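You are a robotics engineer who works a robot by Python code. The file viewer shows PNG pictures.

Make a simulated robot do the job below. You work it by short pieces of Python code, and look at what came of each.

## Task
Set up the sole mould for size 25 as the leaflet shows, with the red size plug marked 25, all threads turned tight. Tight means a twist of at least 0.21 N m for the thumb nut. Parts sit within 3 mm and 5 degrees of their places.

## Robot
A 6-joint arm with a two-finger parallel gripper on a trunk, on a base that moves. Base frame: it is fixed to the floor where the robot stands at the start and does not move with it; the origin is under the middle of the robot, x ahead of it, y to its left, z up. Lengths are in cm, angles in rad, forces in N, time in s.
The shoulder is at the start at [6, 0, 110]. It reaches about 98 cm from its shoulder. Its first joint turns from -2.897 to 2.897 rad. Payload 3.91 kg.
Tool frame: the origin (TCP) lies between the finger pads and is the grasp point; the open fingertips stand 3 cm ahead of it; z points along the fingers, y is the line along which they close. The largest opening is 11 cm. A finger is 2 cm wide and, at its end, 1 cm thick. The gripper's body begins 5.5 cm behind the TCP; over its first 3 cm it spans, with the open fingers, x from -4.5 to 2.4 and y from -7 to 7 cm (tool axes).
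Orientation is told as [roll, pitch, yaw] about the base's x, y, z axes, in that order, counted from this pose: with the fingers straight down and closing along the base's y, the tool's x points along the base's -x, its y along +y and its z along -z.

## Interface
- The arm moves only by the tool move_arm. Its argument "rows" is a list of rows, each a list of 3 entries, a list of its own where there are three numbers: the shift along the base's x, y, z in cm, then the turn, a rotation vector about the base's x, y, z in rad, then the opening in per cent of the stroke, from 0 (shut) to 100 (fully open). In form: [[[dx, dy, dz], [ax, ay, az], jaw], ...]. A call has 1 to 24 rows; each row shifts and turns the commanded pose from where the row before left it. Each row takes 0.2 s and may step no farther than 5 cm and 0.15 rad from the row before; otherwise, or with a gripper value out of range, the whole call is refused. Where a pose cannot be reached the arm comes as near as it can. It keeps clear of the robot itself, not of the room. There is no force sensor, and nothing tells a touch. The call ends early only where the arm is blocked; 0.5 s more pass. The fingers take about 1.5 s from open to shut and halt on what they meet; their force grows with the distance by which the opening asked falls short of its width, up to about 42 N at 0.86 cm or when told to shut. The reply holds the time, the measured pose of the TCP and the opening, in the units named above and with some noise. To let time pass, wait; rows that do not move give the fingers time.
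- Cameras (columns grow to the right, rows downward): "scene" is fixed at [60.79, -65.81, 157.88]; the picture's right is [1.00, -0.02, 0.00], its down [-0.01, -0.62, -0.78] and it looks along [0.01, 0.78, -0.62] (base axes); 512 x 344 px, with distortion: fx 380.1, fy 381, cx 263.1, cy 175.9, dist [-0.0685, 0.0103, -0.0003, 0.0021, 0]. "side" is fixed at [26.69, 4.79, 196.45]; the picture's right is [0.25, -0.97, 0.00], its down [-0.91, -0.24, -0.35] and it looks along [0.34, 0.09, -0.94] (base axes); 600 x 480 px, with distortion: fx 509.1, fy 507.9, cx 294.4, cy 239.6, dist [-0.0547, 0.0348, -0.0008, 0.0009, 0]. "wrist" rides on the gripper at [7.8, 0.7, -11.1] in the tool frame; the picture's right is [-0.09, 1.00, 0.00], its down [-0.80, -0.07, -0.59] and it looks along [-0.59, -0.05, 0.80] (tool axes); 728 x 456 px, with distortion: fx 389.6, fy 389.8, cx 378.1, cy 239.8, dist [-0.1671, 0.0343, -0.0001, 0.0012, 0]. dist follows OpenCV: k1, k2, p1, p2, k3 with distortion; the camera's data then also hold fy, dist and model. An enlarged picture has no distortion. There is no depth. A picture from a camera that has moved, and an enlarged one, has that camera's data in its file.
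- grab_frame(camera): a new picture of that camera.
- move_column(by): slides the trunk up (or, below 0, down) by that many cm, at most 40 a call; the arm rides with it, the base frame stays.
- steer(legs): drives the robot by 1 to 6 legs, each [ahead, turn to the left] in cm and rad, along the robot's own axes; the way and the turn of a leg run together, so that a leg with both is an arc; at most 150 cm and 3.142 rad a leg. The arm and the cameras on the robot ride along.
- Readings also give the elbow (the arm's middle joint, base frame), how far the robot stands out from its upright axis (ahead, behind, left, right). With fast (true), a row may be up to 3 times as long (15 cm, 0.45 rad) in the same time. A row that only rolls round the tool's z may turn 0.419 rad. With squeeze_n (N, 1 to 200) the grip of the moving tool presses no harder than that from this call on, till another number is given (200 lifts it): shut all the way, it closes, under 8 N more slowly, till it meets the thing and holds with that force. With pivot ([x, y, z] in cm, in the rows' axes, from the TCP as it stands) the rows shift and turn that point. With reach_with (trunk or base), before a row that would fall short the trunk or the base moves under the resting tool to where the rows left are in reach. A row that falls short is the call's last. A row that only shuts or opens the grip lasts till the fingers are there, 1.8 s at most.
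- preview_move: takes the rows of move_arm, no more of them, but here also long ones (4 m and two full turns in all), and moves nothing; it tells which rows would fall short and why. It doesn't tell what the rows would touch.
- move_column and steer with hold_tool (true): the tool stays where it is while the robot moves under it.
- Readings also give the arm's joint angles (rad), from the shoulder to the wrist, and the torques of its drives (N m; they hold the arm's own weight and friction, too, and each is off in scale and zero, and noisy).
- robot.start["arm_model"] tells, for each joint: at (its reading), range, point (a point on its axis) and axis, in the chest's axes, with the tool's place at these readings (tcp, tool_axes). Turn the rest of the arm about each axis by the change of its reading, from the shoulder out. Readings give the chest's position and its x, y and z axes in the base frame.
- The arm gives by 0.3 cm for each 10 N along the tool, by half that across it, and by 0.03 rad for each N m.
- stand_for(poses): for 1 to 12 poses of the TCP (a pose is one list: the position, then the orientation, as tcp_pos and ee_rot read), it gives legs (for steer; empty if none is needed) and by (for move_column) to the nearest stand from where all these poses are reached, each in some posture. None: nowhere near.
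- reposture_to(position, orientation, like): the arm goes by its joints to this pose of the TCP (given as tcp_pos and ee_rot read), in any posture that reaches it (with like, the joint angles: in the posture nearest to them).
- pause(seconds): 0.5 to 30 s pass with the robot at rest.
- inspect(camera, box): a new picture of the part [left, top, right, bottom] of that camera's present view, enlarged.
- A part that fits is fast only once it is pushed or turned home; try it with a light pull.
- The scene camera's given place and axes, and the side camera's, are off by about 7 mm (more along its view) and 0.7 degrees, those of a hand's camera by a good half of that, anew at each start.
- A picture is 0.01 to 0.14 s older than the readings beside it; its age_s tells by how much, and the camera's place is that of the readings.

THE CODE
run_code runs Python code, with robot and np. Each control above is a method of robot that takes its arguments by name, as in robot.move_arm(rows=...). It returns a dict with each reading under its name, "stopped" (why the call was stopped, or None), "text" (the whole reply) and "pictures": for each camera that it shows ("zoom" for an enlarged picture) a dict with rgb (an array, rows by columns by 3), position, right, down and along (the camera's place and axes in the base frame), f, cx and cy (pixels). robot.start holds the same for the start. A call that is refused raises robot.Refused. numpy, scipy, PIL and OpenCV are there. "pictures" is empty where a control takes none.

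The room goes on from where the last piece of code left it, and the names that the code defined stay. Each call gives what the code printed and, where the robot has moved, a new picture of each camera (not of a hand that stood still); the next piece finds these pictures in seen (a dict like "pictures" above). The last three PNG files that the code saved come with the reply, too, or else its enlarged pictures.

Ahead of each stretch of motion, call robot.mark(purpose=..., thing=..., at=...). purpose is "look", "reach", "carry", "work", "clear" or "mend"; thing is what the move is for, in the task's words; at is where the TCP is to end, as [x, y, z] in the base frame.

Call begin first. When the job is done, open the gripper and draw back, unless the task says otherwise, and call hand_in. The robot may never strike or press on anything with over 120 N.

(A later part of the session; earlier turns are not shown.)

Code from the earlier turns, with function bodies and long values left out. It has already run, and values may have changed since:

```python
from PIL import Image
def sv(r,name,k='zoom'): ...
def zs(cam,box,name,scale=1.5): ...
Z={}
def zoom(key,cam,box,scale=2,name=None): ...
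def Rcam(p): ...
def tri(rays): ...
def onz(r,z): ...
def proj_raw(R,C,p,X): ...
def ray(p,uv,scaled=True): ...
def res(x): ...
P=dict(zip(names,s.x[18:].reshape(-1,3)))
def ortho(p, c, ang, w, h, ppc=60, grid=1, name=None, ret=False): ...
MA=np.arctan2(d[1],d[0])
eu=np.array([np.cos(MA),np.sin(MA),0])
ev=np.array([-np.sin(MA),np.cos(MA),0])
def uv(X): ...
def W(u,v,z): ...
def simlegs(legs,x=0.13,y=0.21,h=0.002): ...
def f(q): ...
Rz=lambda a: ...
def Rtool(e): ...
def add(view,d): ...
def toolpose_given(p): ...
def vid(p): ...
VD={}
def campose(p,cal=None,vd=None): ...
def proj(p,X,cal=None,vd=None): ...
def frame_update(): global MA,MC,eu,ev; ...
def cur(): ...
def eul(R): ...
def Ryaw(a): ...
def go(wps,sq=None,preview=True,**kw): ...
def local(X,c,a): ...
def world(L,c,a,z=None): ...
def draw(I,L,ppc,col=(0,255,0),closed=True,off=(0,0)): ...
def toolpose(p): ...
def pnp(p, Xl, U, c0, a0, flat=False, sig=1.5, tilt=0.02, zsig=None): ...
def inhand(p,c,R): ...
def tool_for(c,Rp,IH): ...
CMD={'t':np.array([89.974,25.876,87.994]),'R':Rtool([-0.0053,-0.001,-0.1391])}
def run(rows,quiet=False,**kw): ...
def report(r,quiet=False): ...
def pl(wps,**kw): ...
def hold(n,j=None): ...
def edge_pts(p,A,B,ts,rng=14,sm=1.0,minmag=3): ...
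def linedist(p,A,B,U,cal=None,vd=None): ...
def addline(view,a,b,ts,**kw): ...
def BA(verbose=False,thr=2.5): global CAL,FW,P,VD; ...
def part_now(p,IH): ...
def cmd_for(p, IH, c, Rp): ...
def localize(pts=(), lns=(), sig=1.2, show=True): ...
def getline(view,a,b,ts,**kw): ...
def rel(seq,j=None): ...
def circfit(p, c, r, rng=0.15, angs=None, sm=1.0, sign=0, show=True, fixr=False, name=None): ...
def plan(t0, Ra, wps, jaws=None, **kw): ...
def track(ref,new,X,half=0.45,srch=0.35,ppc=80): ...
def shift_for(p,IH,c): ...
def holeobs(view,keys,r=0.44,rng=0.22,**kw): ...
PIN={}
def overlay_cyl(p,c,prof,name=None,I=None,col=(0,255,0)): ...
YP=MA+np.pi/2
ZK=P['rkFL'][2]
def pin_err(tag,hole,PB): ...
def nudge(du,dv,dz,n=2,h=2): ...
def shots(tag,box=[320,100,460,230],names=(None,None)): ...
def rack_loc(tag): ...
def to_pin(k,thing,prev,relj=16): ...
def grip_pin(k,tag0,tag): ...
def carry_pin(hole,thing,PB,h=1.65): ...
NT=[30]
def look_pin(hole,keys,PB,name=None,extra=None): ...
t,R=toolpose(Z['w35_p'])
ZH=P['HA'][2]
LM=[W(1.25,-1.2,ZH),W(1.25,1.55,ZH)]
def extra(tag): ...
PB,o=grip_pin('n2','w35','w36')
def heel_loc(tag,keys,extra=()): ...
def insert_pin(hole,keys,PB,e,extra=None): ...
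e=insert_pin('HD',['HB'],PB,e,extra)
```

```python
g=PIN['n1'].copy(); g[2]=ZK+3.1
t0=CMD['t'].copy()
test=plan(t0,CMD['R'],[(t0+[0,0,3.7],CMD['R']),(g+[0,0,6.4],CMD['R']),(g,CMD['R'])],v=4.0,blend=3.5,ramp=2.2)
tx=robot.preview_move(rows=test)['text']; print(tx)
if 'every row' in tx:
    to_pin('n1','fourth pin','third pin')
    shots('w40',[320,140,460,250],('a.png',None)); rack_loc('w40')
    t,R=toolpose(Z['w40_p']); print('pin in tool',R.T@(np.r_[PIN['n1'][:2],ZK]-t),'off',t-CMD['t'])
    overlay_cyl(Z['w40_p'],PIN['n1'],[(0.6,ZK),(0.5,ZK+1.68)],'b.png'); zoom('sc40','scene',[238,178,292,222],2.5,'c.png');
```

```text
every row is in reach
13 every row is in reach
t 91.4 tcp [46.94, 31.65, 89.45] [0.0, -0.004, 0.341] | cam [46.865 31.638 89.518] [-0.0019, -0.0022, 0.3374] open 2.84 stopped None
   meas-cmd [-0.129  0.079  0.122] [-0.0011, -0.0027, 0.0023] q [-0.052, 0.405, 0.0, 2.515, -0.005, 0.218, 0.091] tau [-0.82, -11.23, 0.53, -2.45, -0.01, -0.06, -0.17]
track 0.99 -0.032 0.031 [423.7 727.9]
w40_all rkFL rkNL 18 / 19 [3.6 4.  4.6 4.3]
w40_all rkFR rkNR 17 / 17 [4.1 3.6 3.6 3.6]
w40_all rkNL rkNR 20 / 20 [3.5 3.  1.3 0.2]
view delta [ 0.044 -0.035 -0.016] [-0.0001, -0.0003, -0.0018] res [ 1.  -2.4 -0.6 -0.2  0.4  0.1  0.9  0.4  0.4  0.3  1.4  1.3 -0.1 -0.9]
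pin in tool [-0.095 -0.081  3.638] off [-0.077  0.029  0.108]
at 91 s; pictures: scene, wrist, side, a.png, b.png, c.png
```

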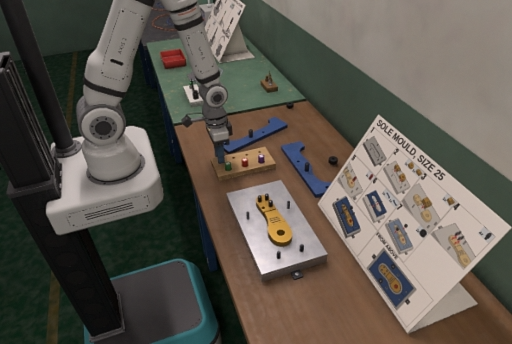

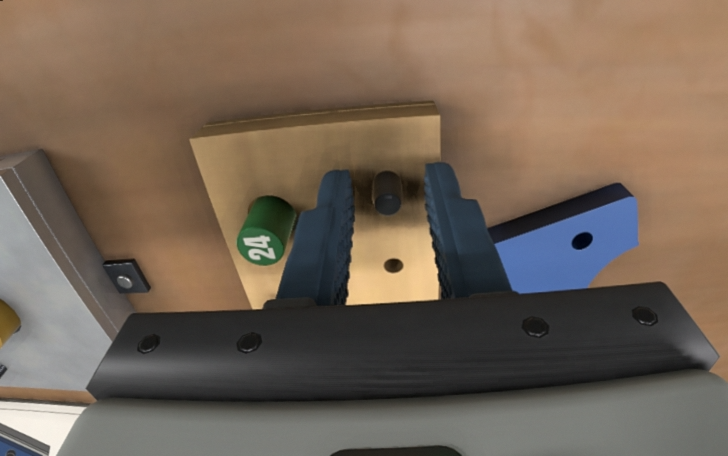

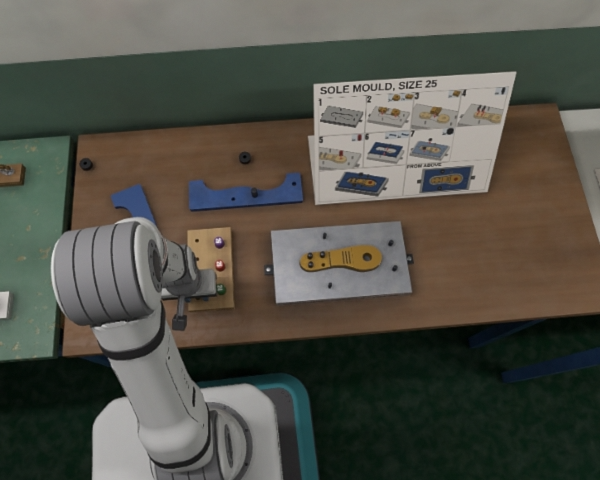

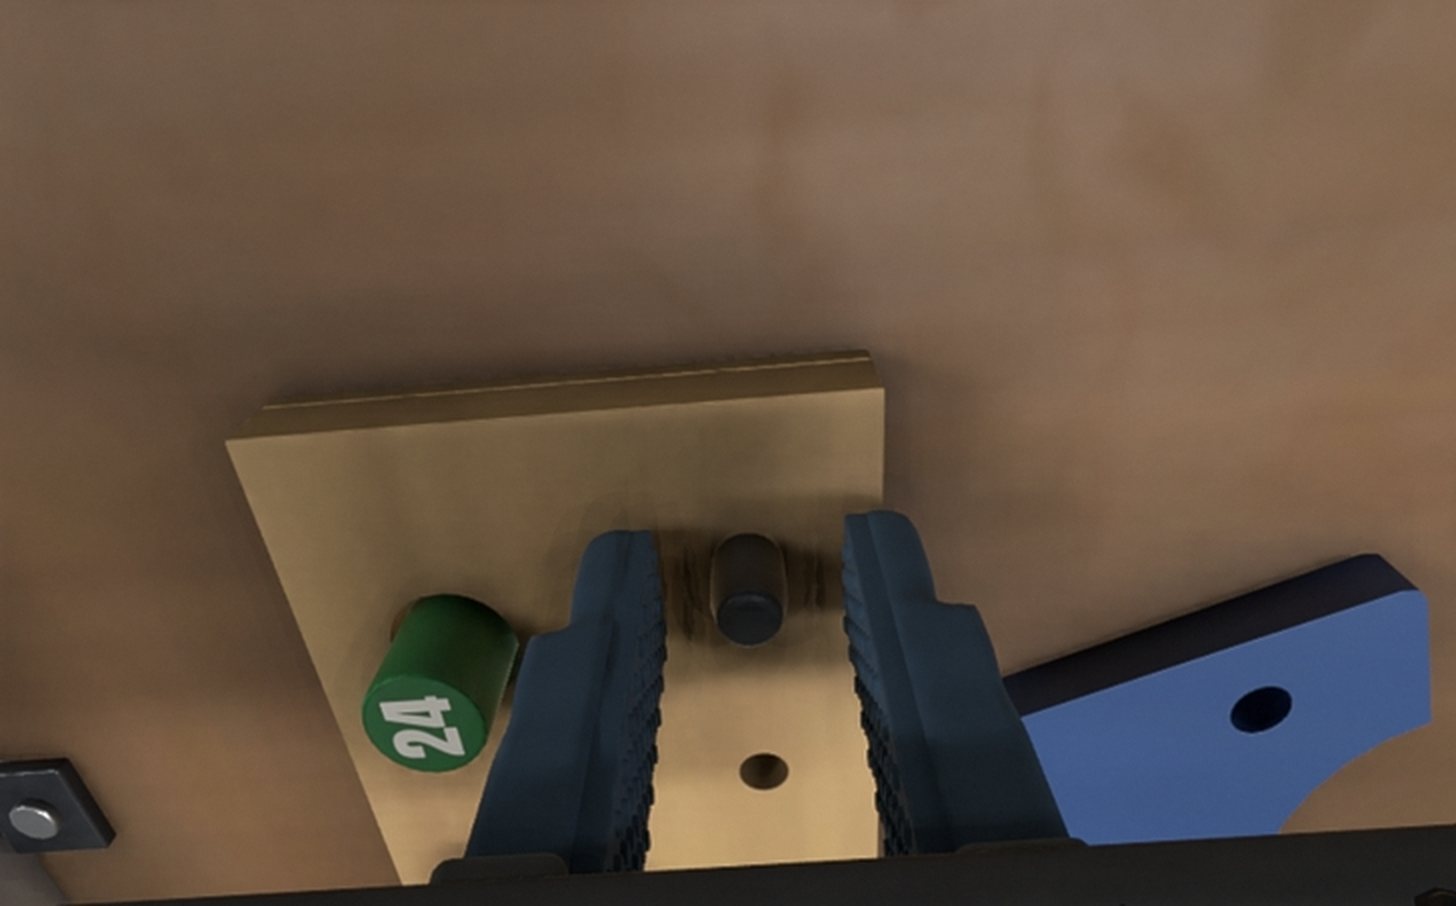

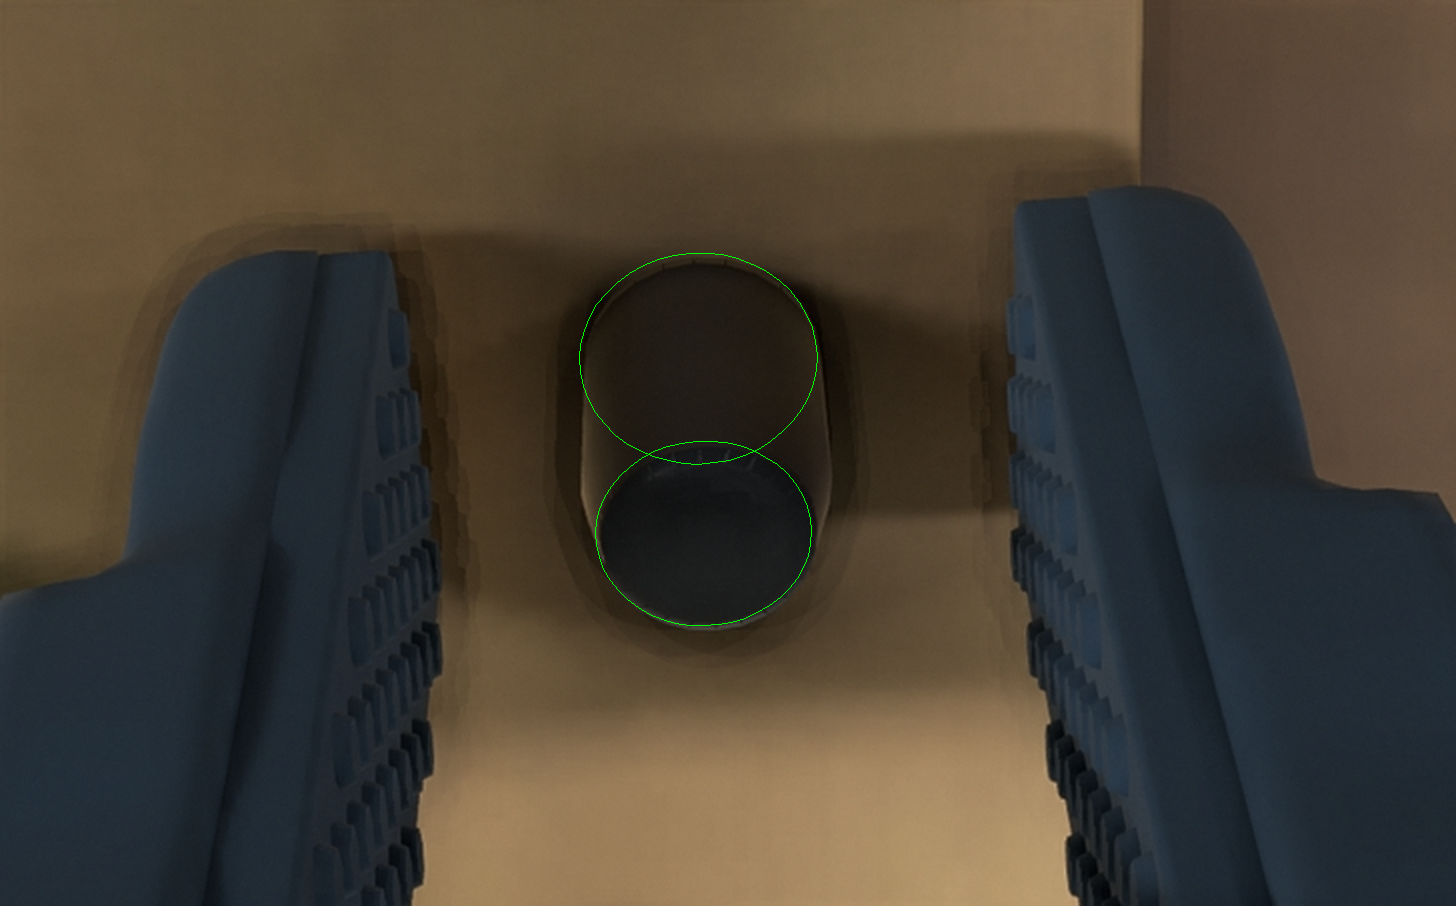

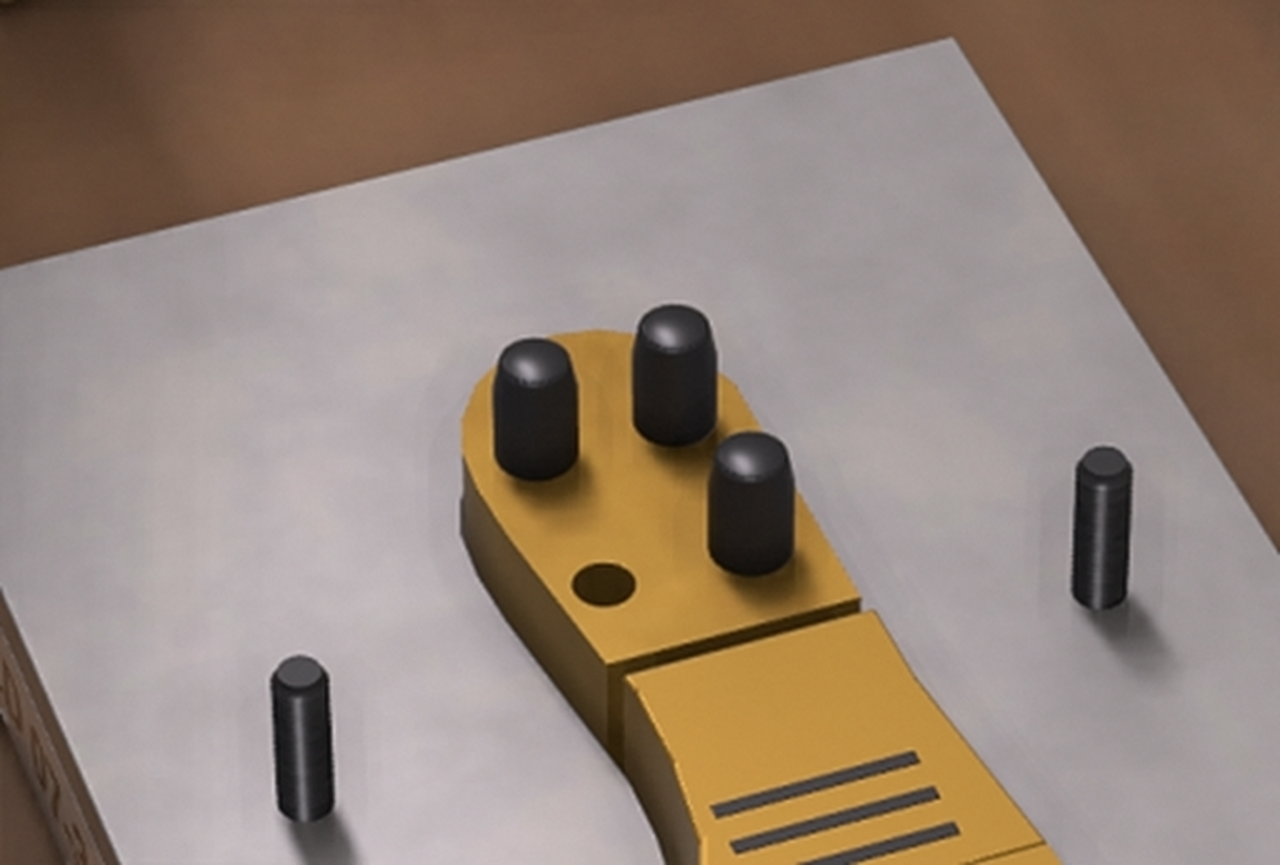

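```python
P['HB2']=P['HB']-0.025*eu
def extra(tag):
    out=[]
    for X,half in [(LM[0],0.9),(LM[1],0.9),(P['sN'],0.42)]:
        u=proj(Z[tag+'_all'],X)[0]
        if (70<u[0]<540 and 60<u[1]<800 and X is not P['sN']) or (X is P['sN'] and 60<u[1]<450):
            out.append(track('w23_all',tag+'_all',X,half=half))
    return out
PB,o=grip_pin('n1','w40','w41'); print(PB,o)
if 0.9<o<1.25:
    carry_pin('HB2','fourth pin',PB,h=1.5)
    NT[0]=41; e,tag=look_pin('HB2',[],PB,'b.png',extra); Image.fromarray(Z[tag+'_all']['rgb']).save('c.png')
    overlay_cyl(Z[tag+'_p'],P['HB2'],[(0.436,ZH)],'b.png',col=(255,0,0))
```

```text
t 92.8 tcp [47.15, 31.6, 89.26] [0.0, -0.004, 0.341] | cam [46.994 31.42  89.151] [0.0002, -0.0028, 0.3371] open 1.04 stopped None
   meas-cmd [-0.127 -0.089  0.112] [0.0011, -0.0025, 0.0021] q [-0.047, 0.415, 0.0, 2.512, -0.003, 0.211, 0.084] tau [-0.1, -11.7, -0.16, -2.86, -0.07, -0.09, -0.09]
track 0.99 0.067 -0.131 [423.2 731.6]
w41_all rkFL rkNL 20 / 20 [-5.4 -5.9 -6.3 -5.5]
w41_all rkFR rkNR 16 / 19 [ 0.1 -1.  -1.4 -2.1]
w41_all rkNL rkNR 20 / 20 [13.4 12.  10.5  8.9]
view delta [0.088 0.108 0.06 ] [0.0011, -0.0011, -0.0018] res [ 1.3 -2.5 -0.1 -0.5 -0.8  0.2  1.2  0.6  0.5  0.3  2.   1.1  0.1 -1. ]
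circle [47.049 31.511 87.547] uv [-32.078  -5.71 ] r 0.5 inl 29 / 30
circle [47.103 31.527 85.867] uv [-32.076  -5.653] r 0.6 inl 21 / 30
top [ 0.059 -0.001  1.675] base [ 0.009 -0.004  3.356]
[ 0.047 -0.003  3.356] 1.04
16 every row is in reach
t 96.3 tcp [60.58, 6.6, 93.3] [0.0, -0.004, 0.341] | cam [60.552  6.444 93.237] [-0.0014, -0.0021, 0.3374] open 1.04 stopped None
   meas-cmd [-0.132 -0.117  0.028] [-0.0006, -0.0024, 0.0024] q [0.656, 0.478, 0.0, 2.133, 0.003, 0.529, -0.625] tau [0.04, -14.84, 0.34, -5.51, -0.01, -0.13, -0.17]
track 0.98 0.064 -0.033 [449.  547.5]
track 0.98 0.063 -0.046 [484.8 675.6]
track 0.84 0.127 -0.062 [650.6 253.5]
w42_all cFL cNL 13 / 13 [0.5 0.5 1.  1. ]
w42_all cNL cNR 8 / 8 [-2.  -1.1 -0.5 -0.4]
view delta [0.002 0.104 0.02 ] [-0.0, -0.0, -0.001] res [-1.2 -0.3 -0.8  0.1  2.7  1.6  0.   0.1  0.3  0.2 -1.2 -0.4  0.2  0.2]
tip err (u,v,height) [-0.015 -0.055  0.248] off [-0.128 -0.021  0.048] [-0.0014, -0.0021, 0.3364]
at 96 s; pictures: scene, wrist, side, a.png, c.png, b.png
```

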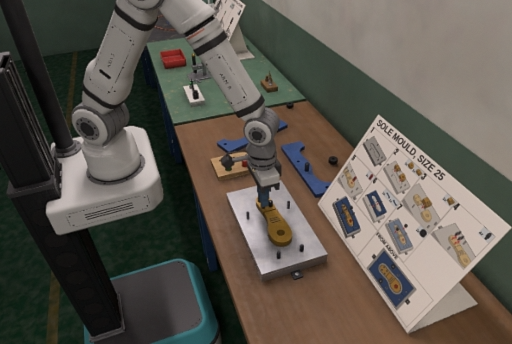

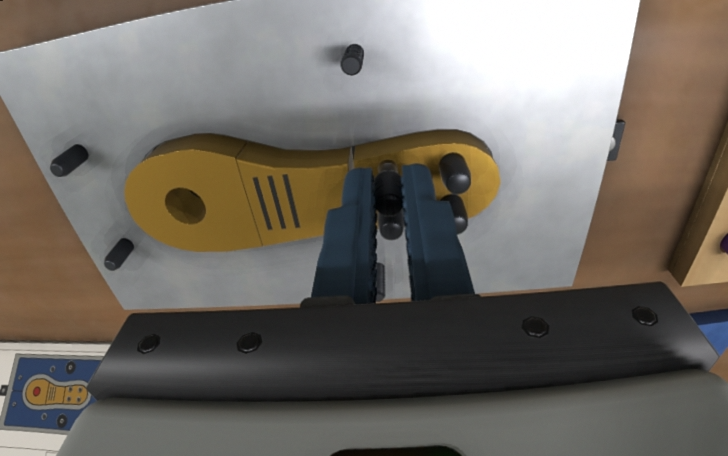

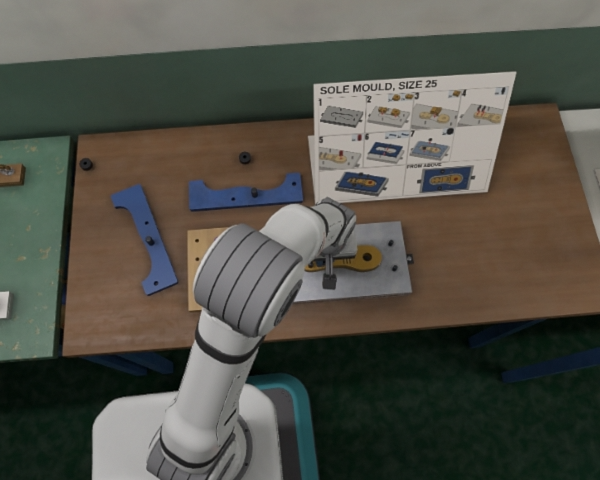

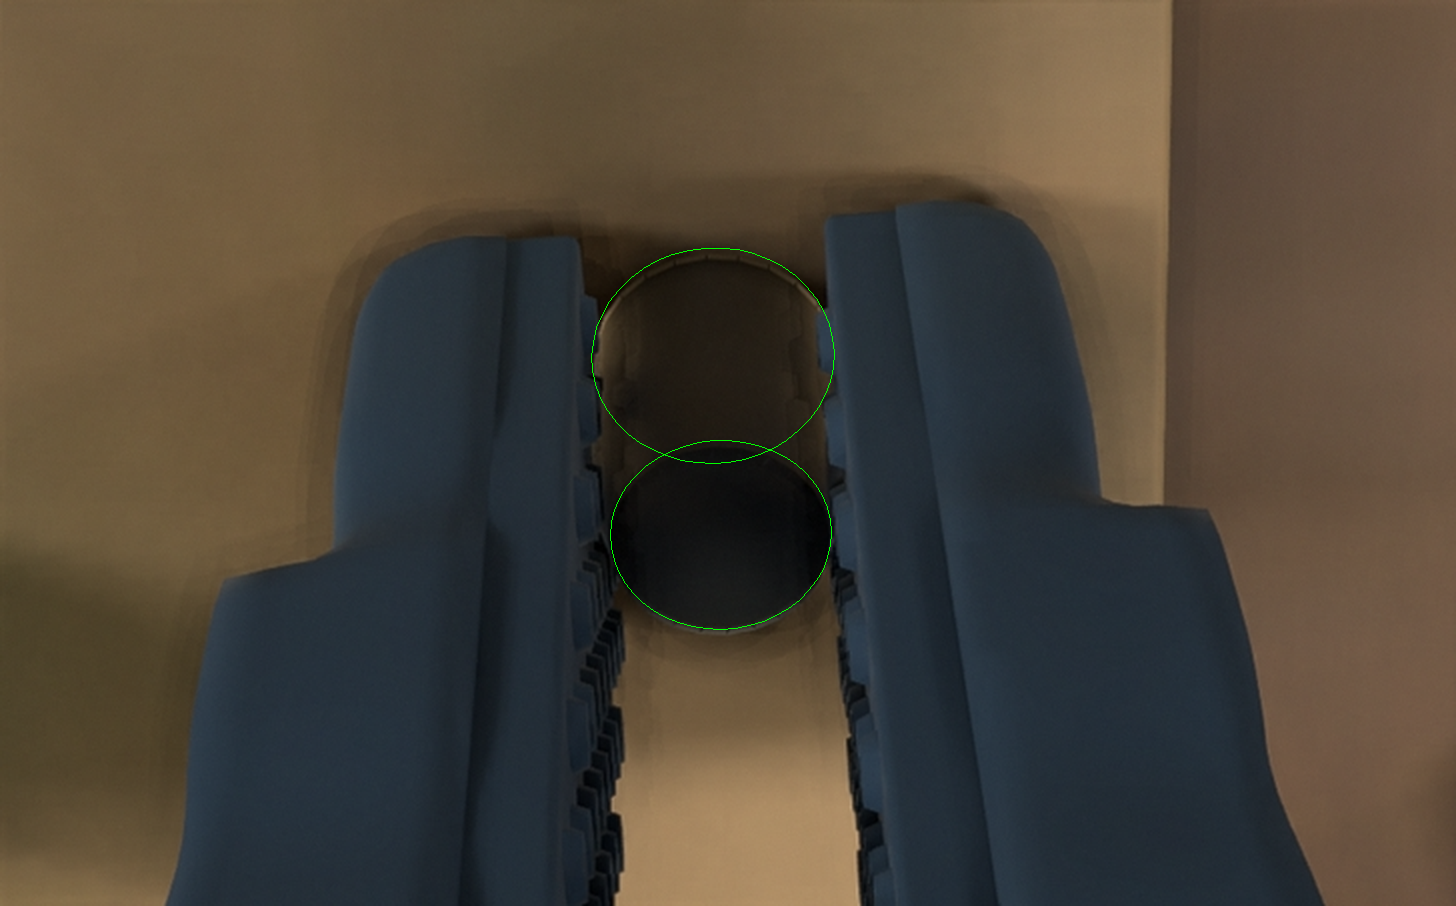

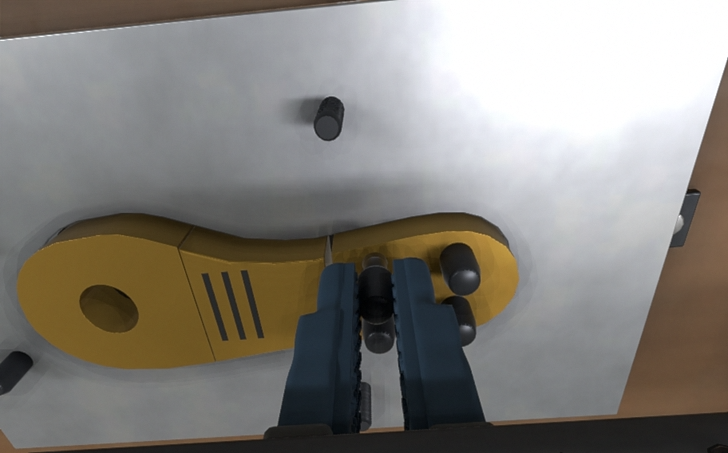

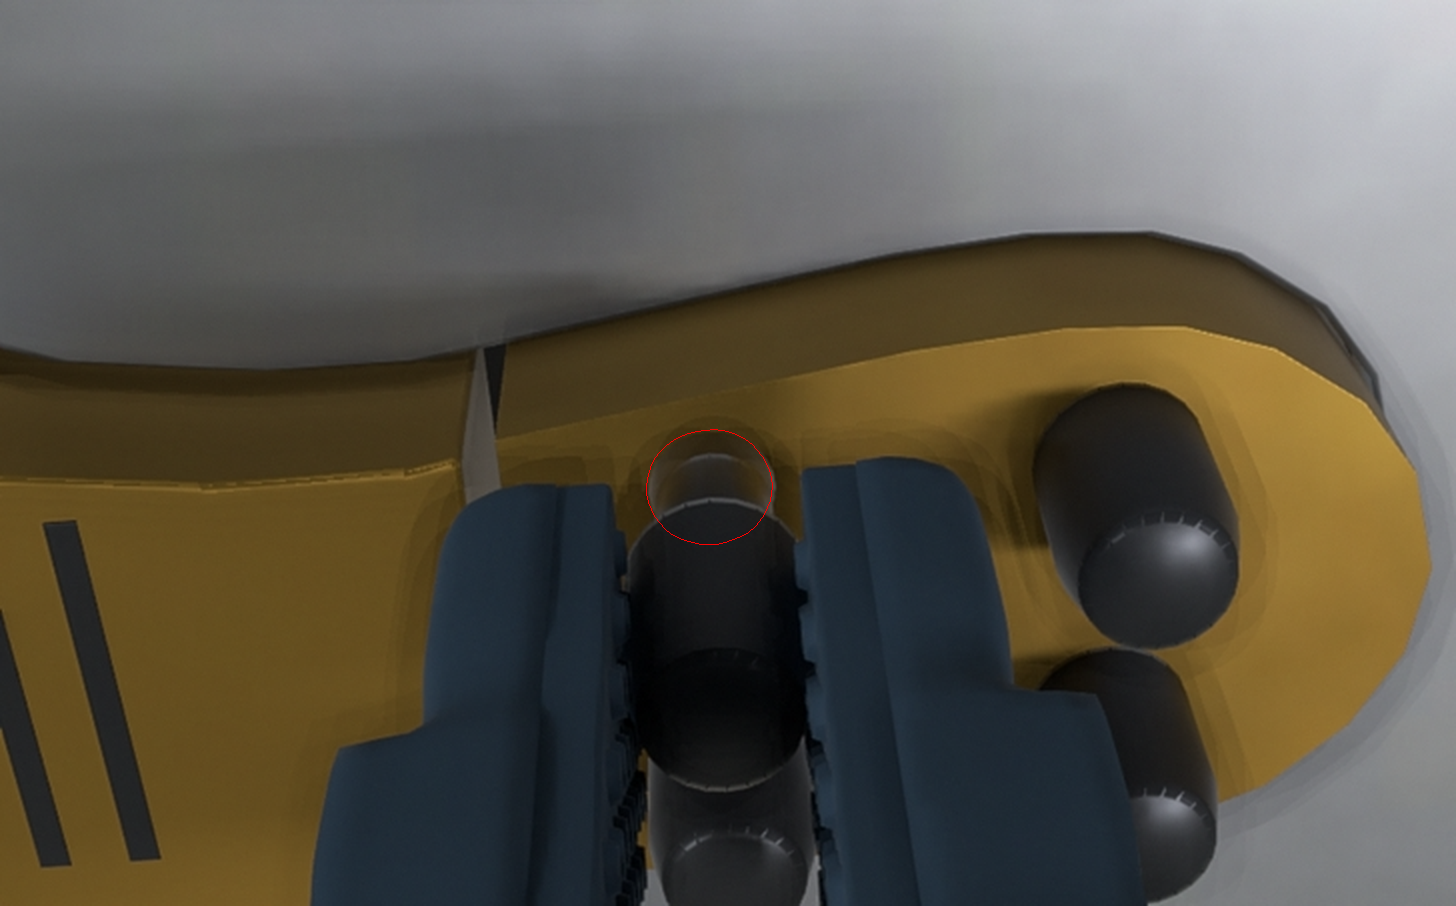

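```python
e=insert_pin('HB2',[],PB,e,extra)
ct,_=circfit(Z['w42_all'],P['Th']+0.04*eu,1.04,rng=0.2); P['Th2']=ct
zoom('lf5','side',[318,135,364,172],2,'c.png');
```

```text
t 97.5 tcp [60.81, 6.6, 92.49] [0.0, -0.003, 0.341] | cam [60.671  6.505 92.513] [0.0008, -0.0018, 0.3373] open 1.04 stopped None
   meas-cmd [-0.07  -0.06   0.052] [0.0014, -0.0014, 0.0023] q [0.654, 0.497, 0.0, 2.131, 0.003, 0.511, -0.625] tau [-0.08, -15.2, 0.46, -5.58, 0.02, 0.0, -0.16]
track 0.97 0.041 -0.004 [437.2 562.5]
track 0.98 0.042 -0.006 [475.4 694.4]
track 0.84 0.095 -0.042 [646.4 256.7]
w43_all cFL cNL 11 / 11 [2.  2.1 2.4 3.1]
w43_all cNL cNR 7 / 7 [-1.  -0.4  0.   0.4]
view delta [ 0.008  0.081 -0.026] [-0.0008, 0.0, -0.0016] res [-1.2 -0.2 -0.7  0.1  2.8  1.4  0.1  0.2  0.4  0.6 -1.  -0.4 -0.   0.4]
tip err (u,v,height) [-0.004  0.069 -0.524] off [-0.059 -0.     0.024] [0.0001, -0.0015, 0.3357]
t 98.3 tcp [60.84, 6.58, 91.8] [0.0, -0.004, 0.341] | cam [60.692  6.535 91.708] [0.0012, -0.0012, 0.3383] open 1.04 stopped None
   meas-cmd [-0.049 -0.03   0.023] [0.0016, -0.0007, 0.0033] q [0.658, 0.513, 0.0, 2.131, 0.007, 0.496, -0.63] tau [0.6, -15.01, 0.12, -5.1, -0.19, -0.37, -0.15]
track 0.97 -0.07 -0.013 [430.1 583.8]
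track 0.98 -0.072 -0.05 [470.  717.2]
track 0.84 0.026 -0.021 [646.3 270.4]
w44_all cFL cNL 9 / 9 [-0.6 -0.5 -0.5  0. ]
w44_all cNL cNR 7 / 7 [-3.  -2.3 -1.8 -1.5]
view delta [-0.025  0.015  0.099] [-0.0009, -0.0001, -0.002] res [-1.6 -0.4 -1.1  0.5  2.7  1.8 -0.2 -0.   0.   0.7 -1.1 -0.5 -0.1  0.2]
tip err (u,v,height) [ 0.03   0.044 -1.203] off [-0.069 -0.041  0.12 ] [0.0003, -0.001, 0.3363]
circle [64.803 -2.459 88.451] uv [ 5.841 -0.109] r 1.035 inl 57 / 72
at 98 s; pictures: scene, wrist, side, a.png, b.png, c.png
```

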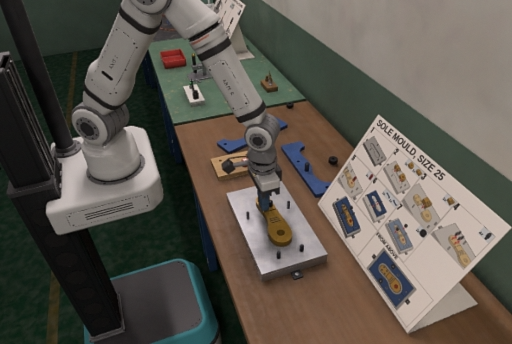

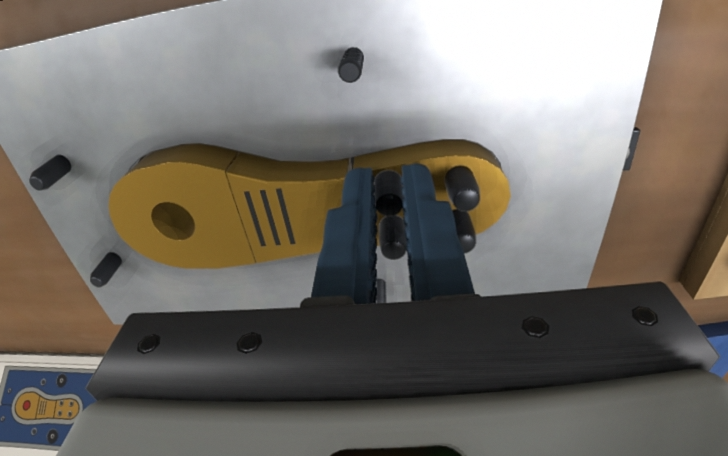

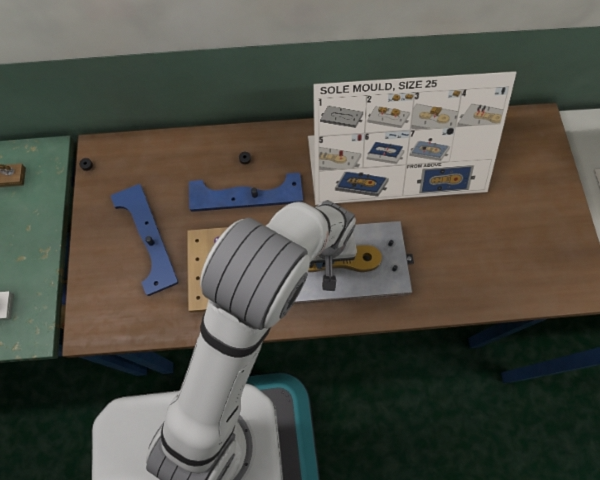

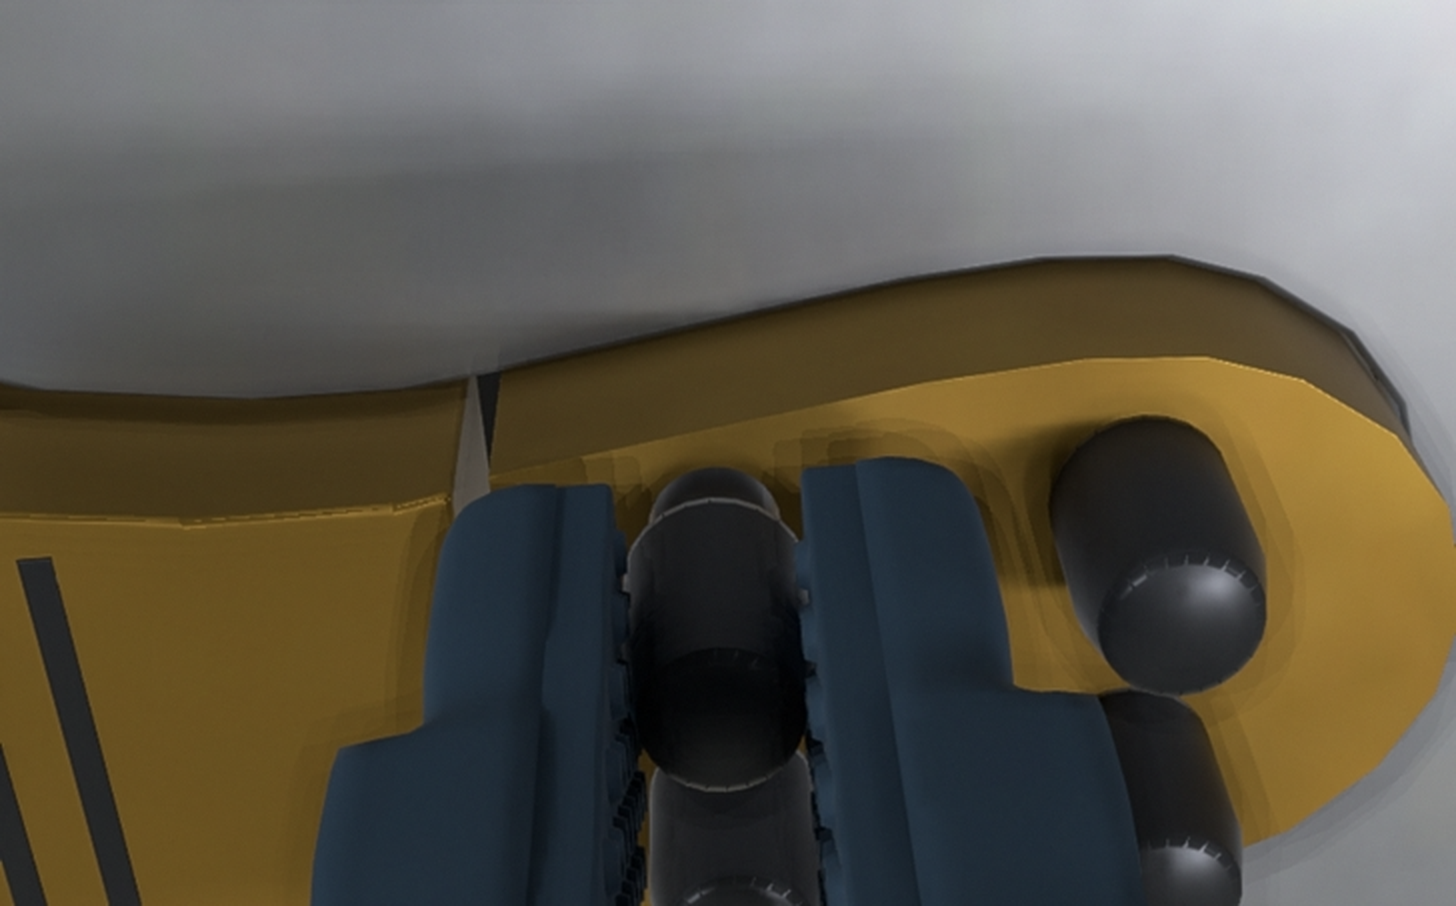

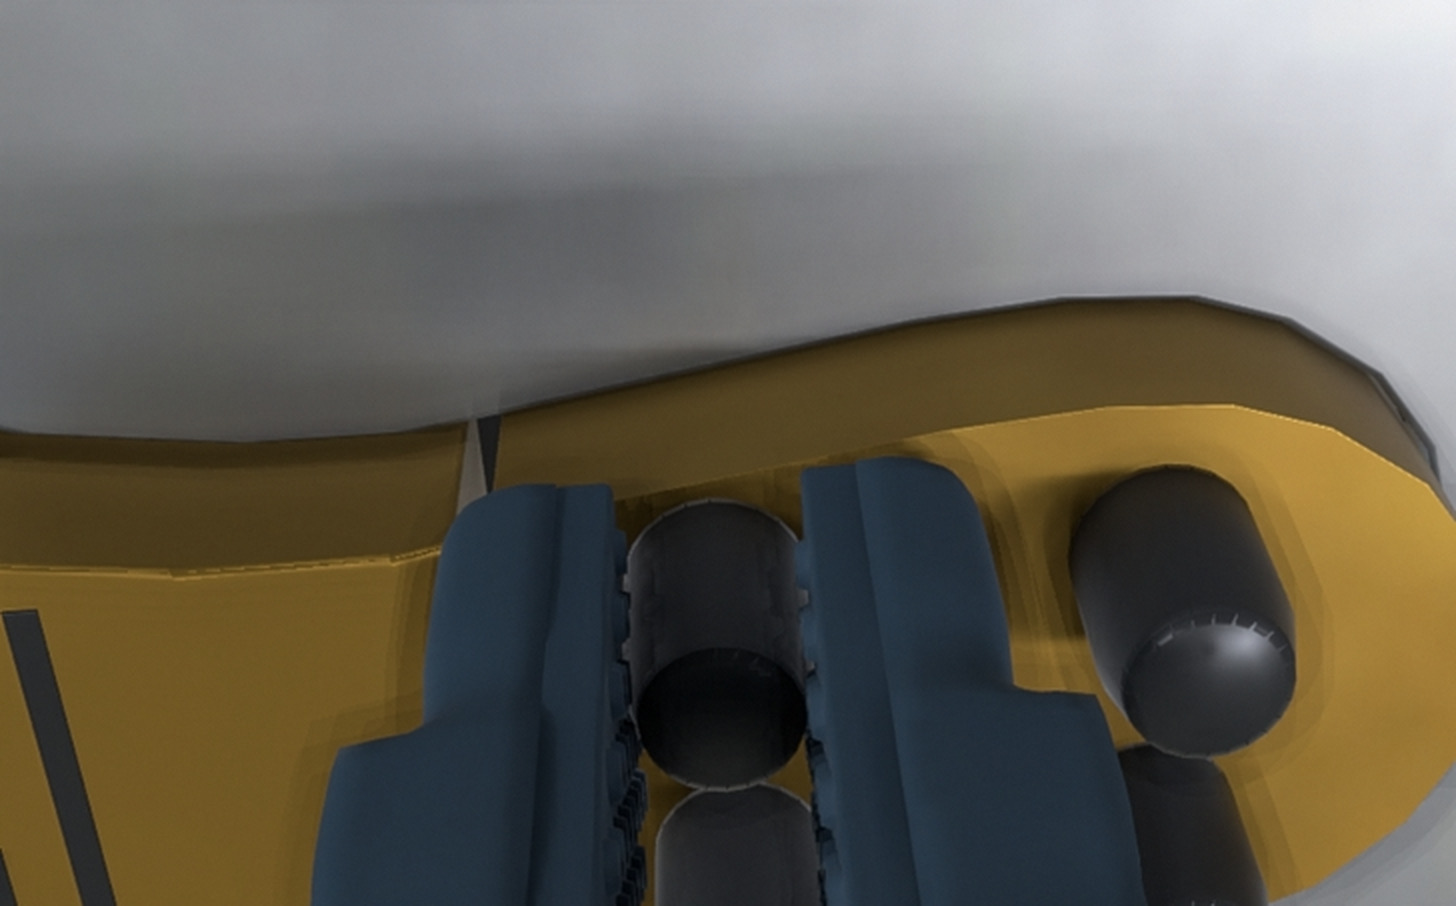

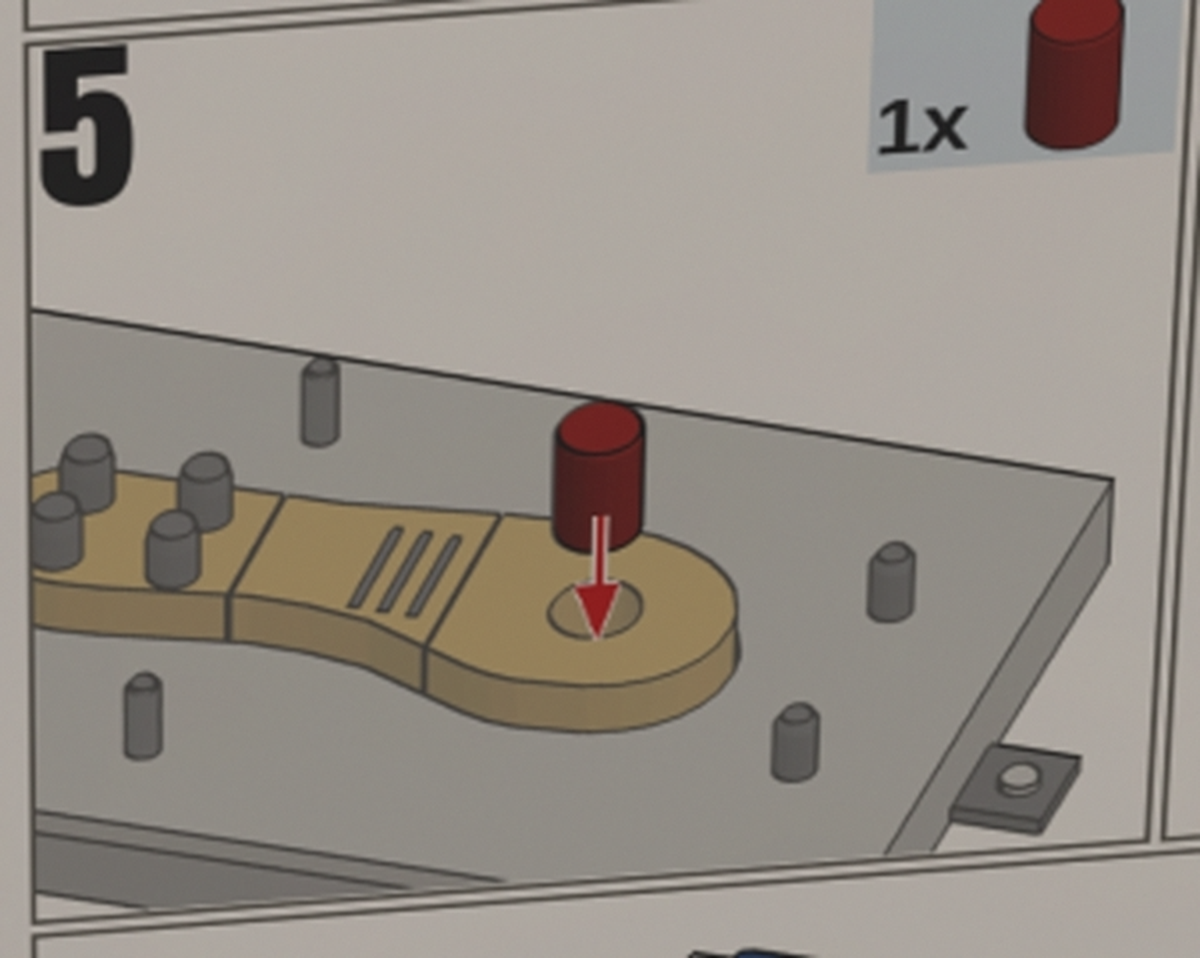

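```python
robot.mark(purpose='clear',thing='fourth pin',at=(CMD['t']+[0,0,3]).tolist())
run([[[0,0,0],[0,0,0],16]],quiet=True)
ZPL=P['p25'][2]
g=P['p25'].copy(); g[2]=ZPL+3-0.45; g-=np.array([-0.03,0.03,0.15])
t0=CMD['t'].copy(); R_=CMD['R'].copy()
rows=rel([(t0+[0,0,0.6],R_),(t0+[0,0,1.7],R_)])
rows+=plan(t0+[0,0,1.7],R_,[(t0+[0,0,4.0],[0,0,YP-0.04]),(g+[0,0,5.2],[0,0,MA+0.04]),(g,[0,0,MA])],v=4.0,blend=3.5,ramp=2.0,jaws=[(2,33)])
tx=robot.preview_move(rows=rows)['text']; print(len(rows),tx)
if 'every row' in tx:
    robot.mark(purpose='reach',thing='red size plug 25',at=[float(g[0]),float(g[1]),ZPL+2.05])
    run(rows+hold(2,33))
    shots('w45',[300,120,480,260],('a.png','b.png')); zoom('sc45','scene',[238,178,292,222],2.5,'c.png')
```

```text
16 every row is in reach
t 102.8 tcp [55.12, 28.87, 90.49] [0.0, -0.007, -1.233] | cam [55.018 28.853 90.427] [0.0011, -0.0035, -1.233] open 3.63 stopped None
   meas-cmd [-0.098  0.047 -0.003] [-0.003, -0.0022, 0.0028] q [0.101, 0.461, 0.0, 2.318, -0.017, 0.365, 1.52] tau [-0.56, -14.2, -0.02, -3.84, 0.02, -0.04, -0.14]
at 103 s; pictures: scene, wrist, side, a.png, b.png, c.png
```

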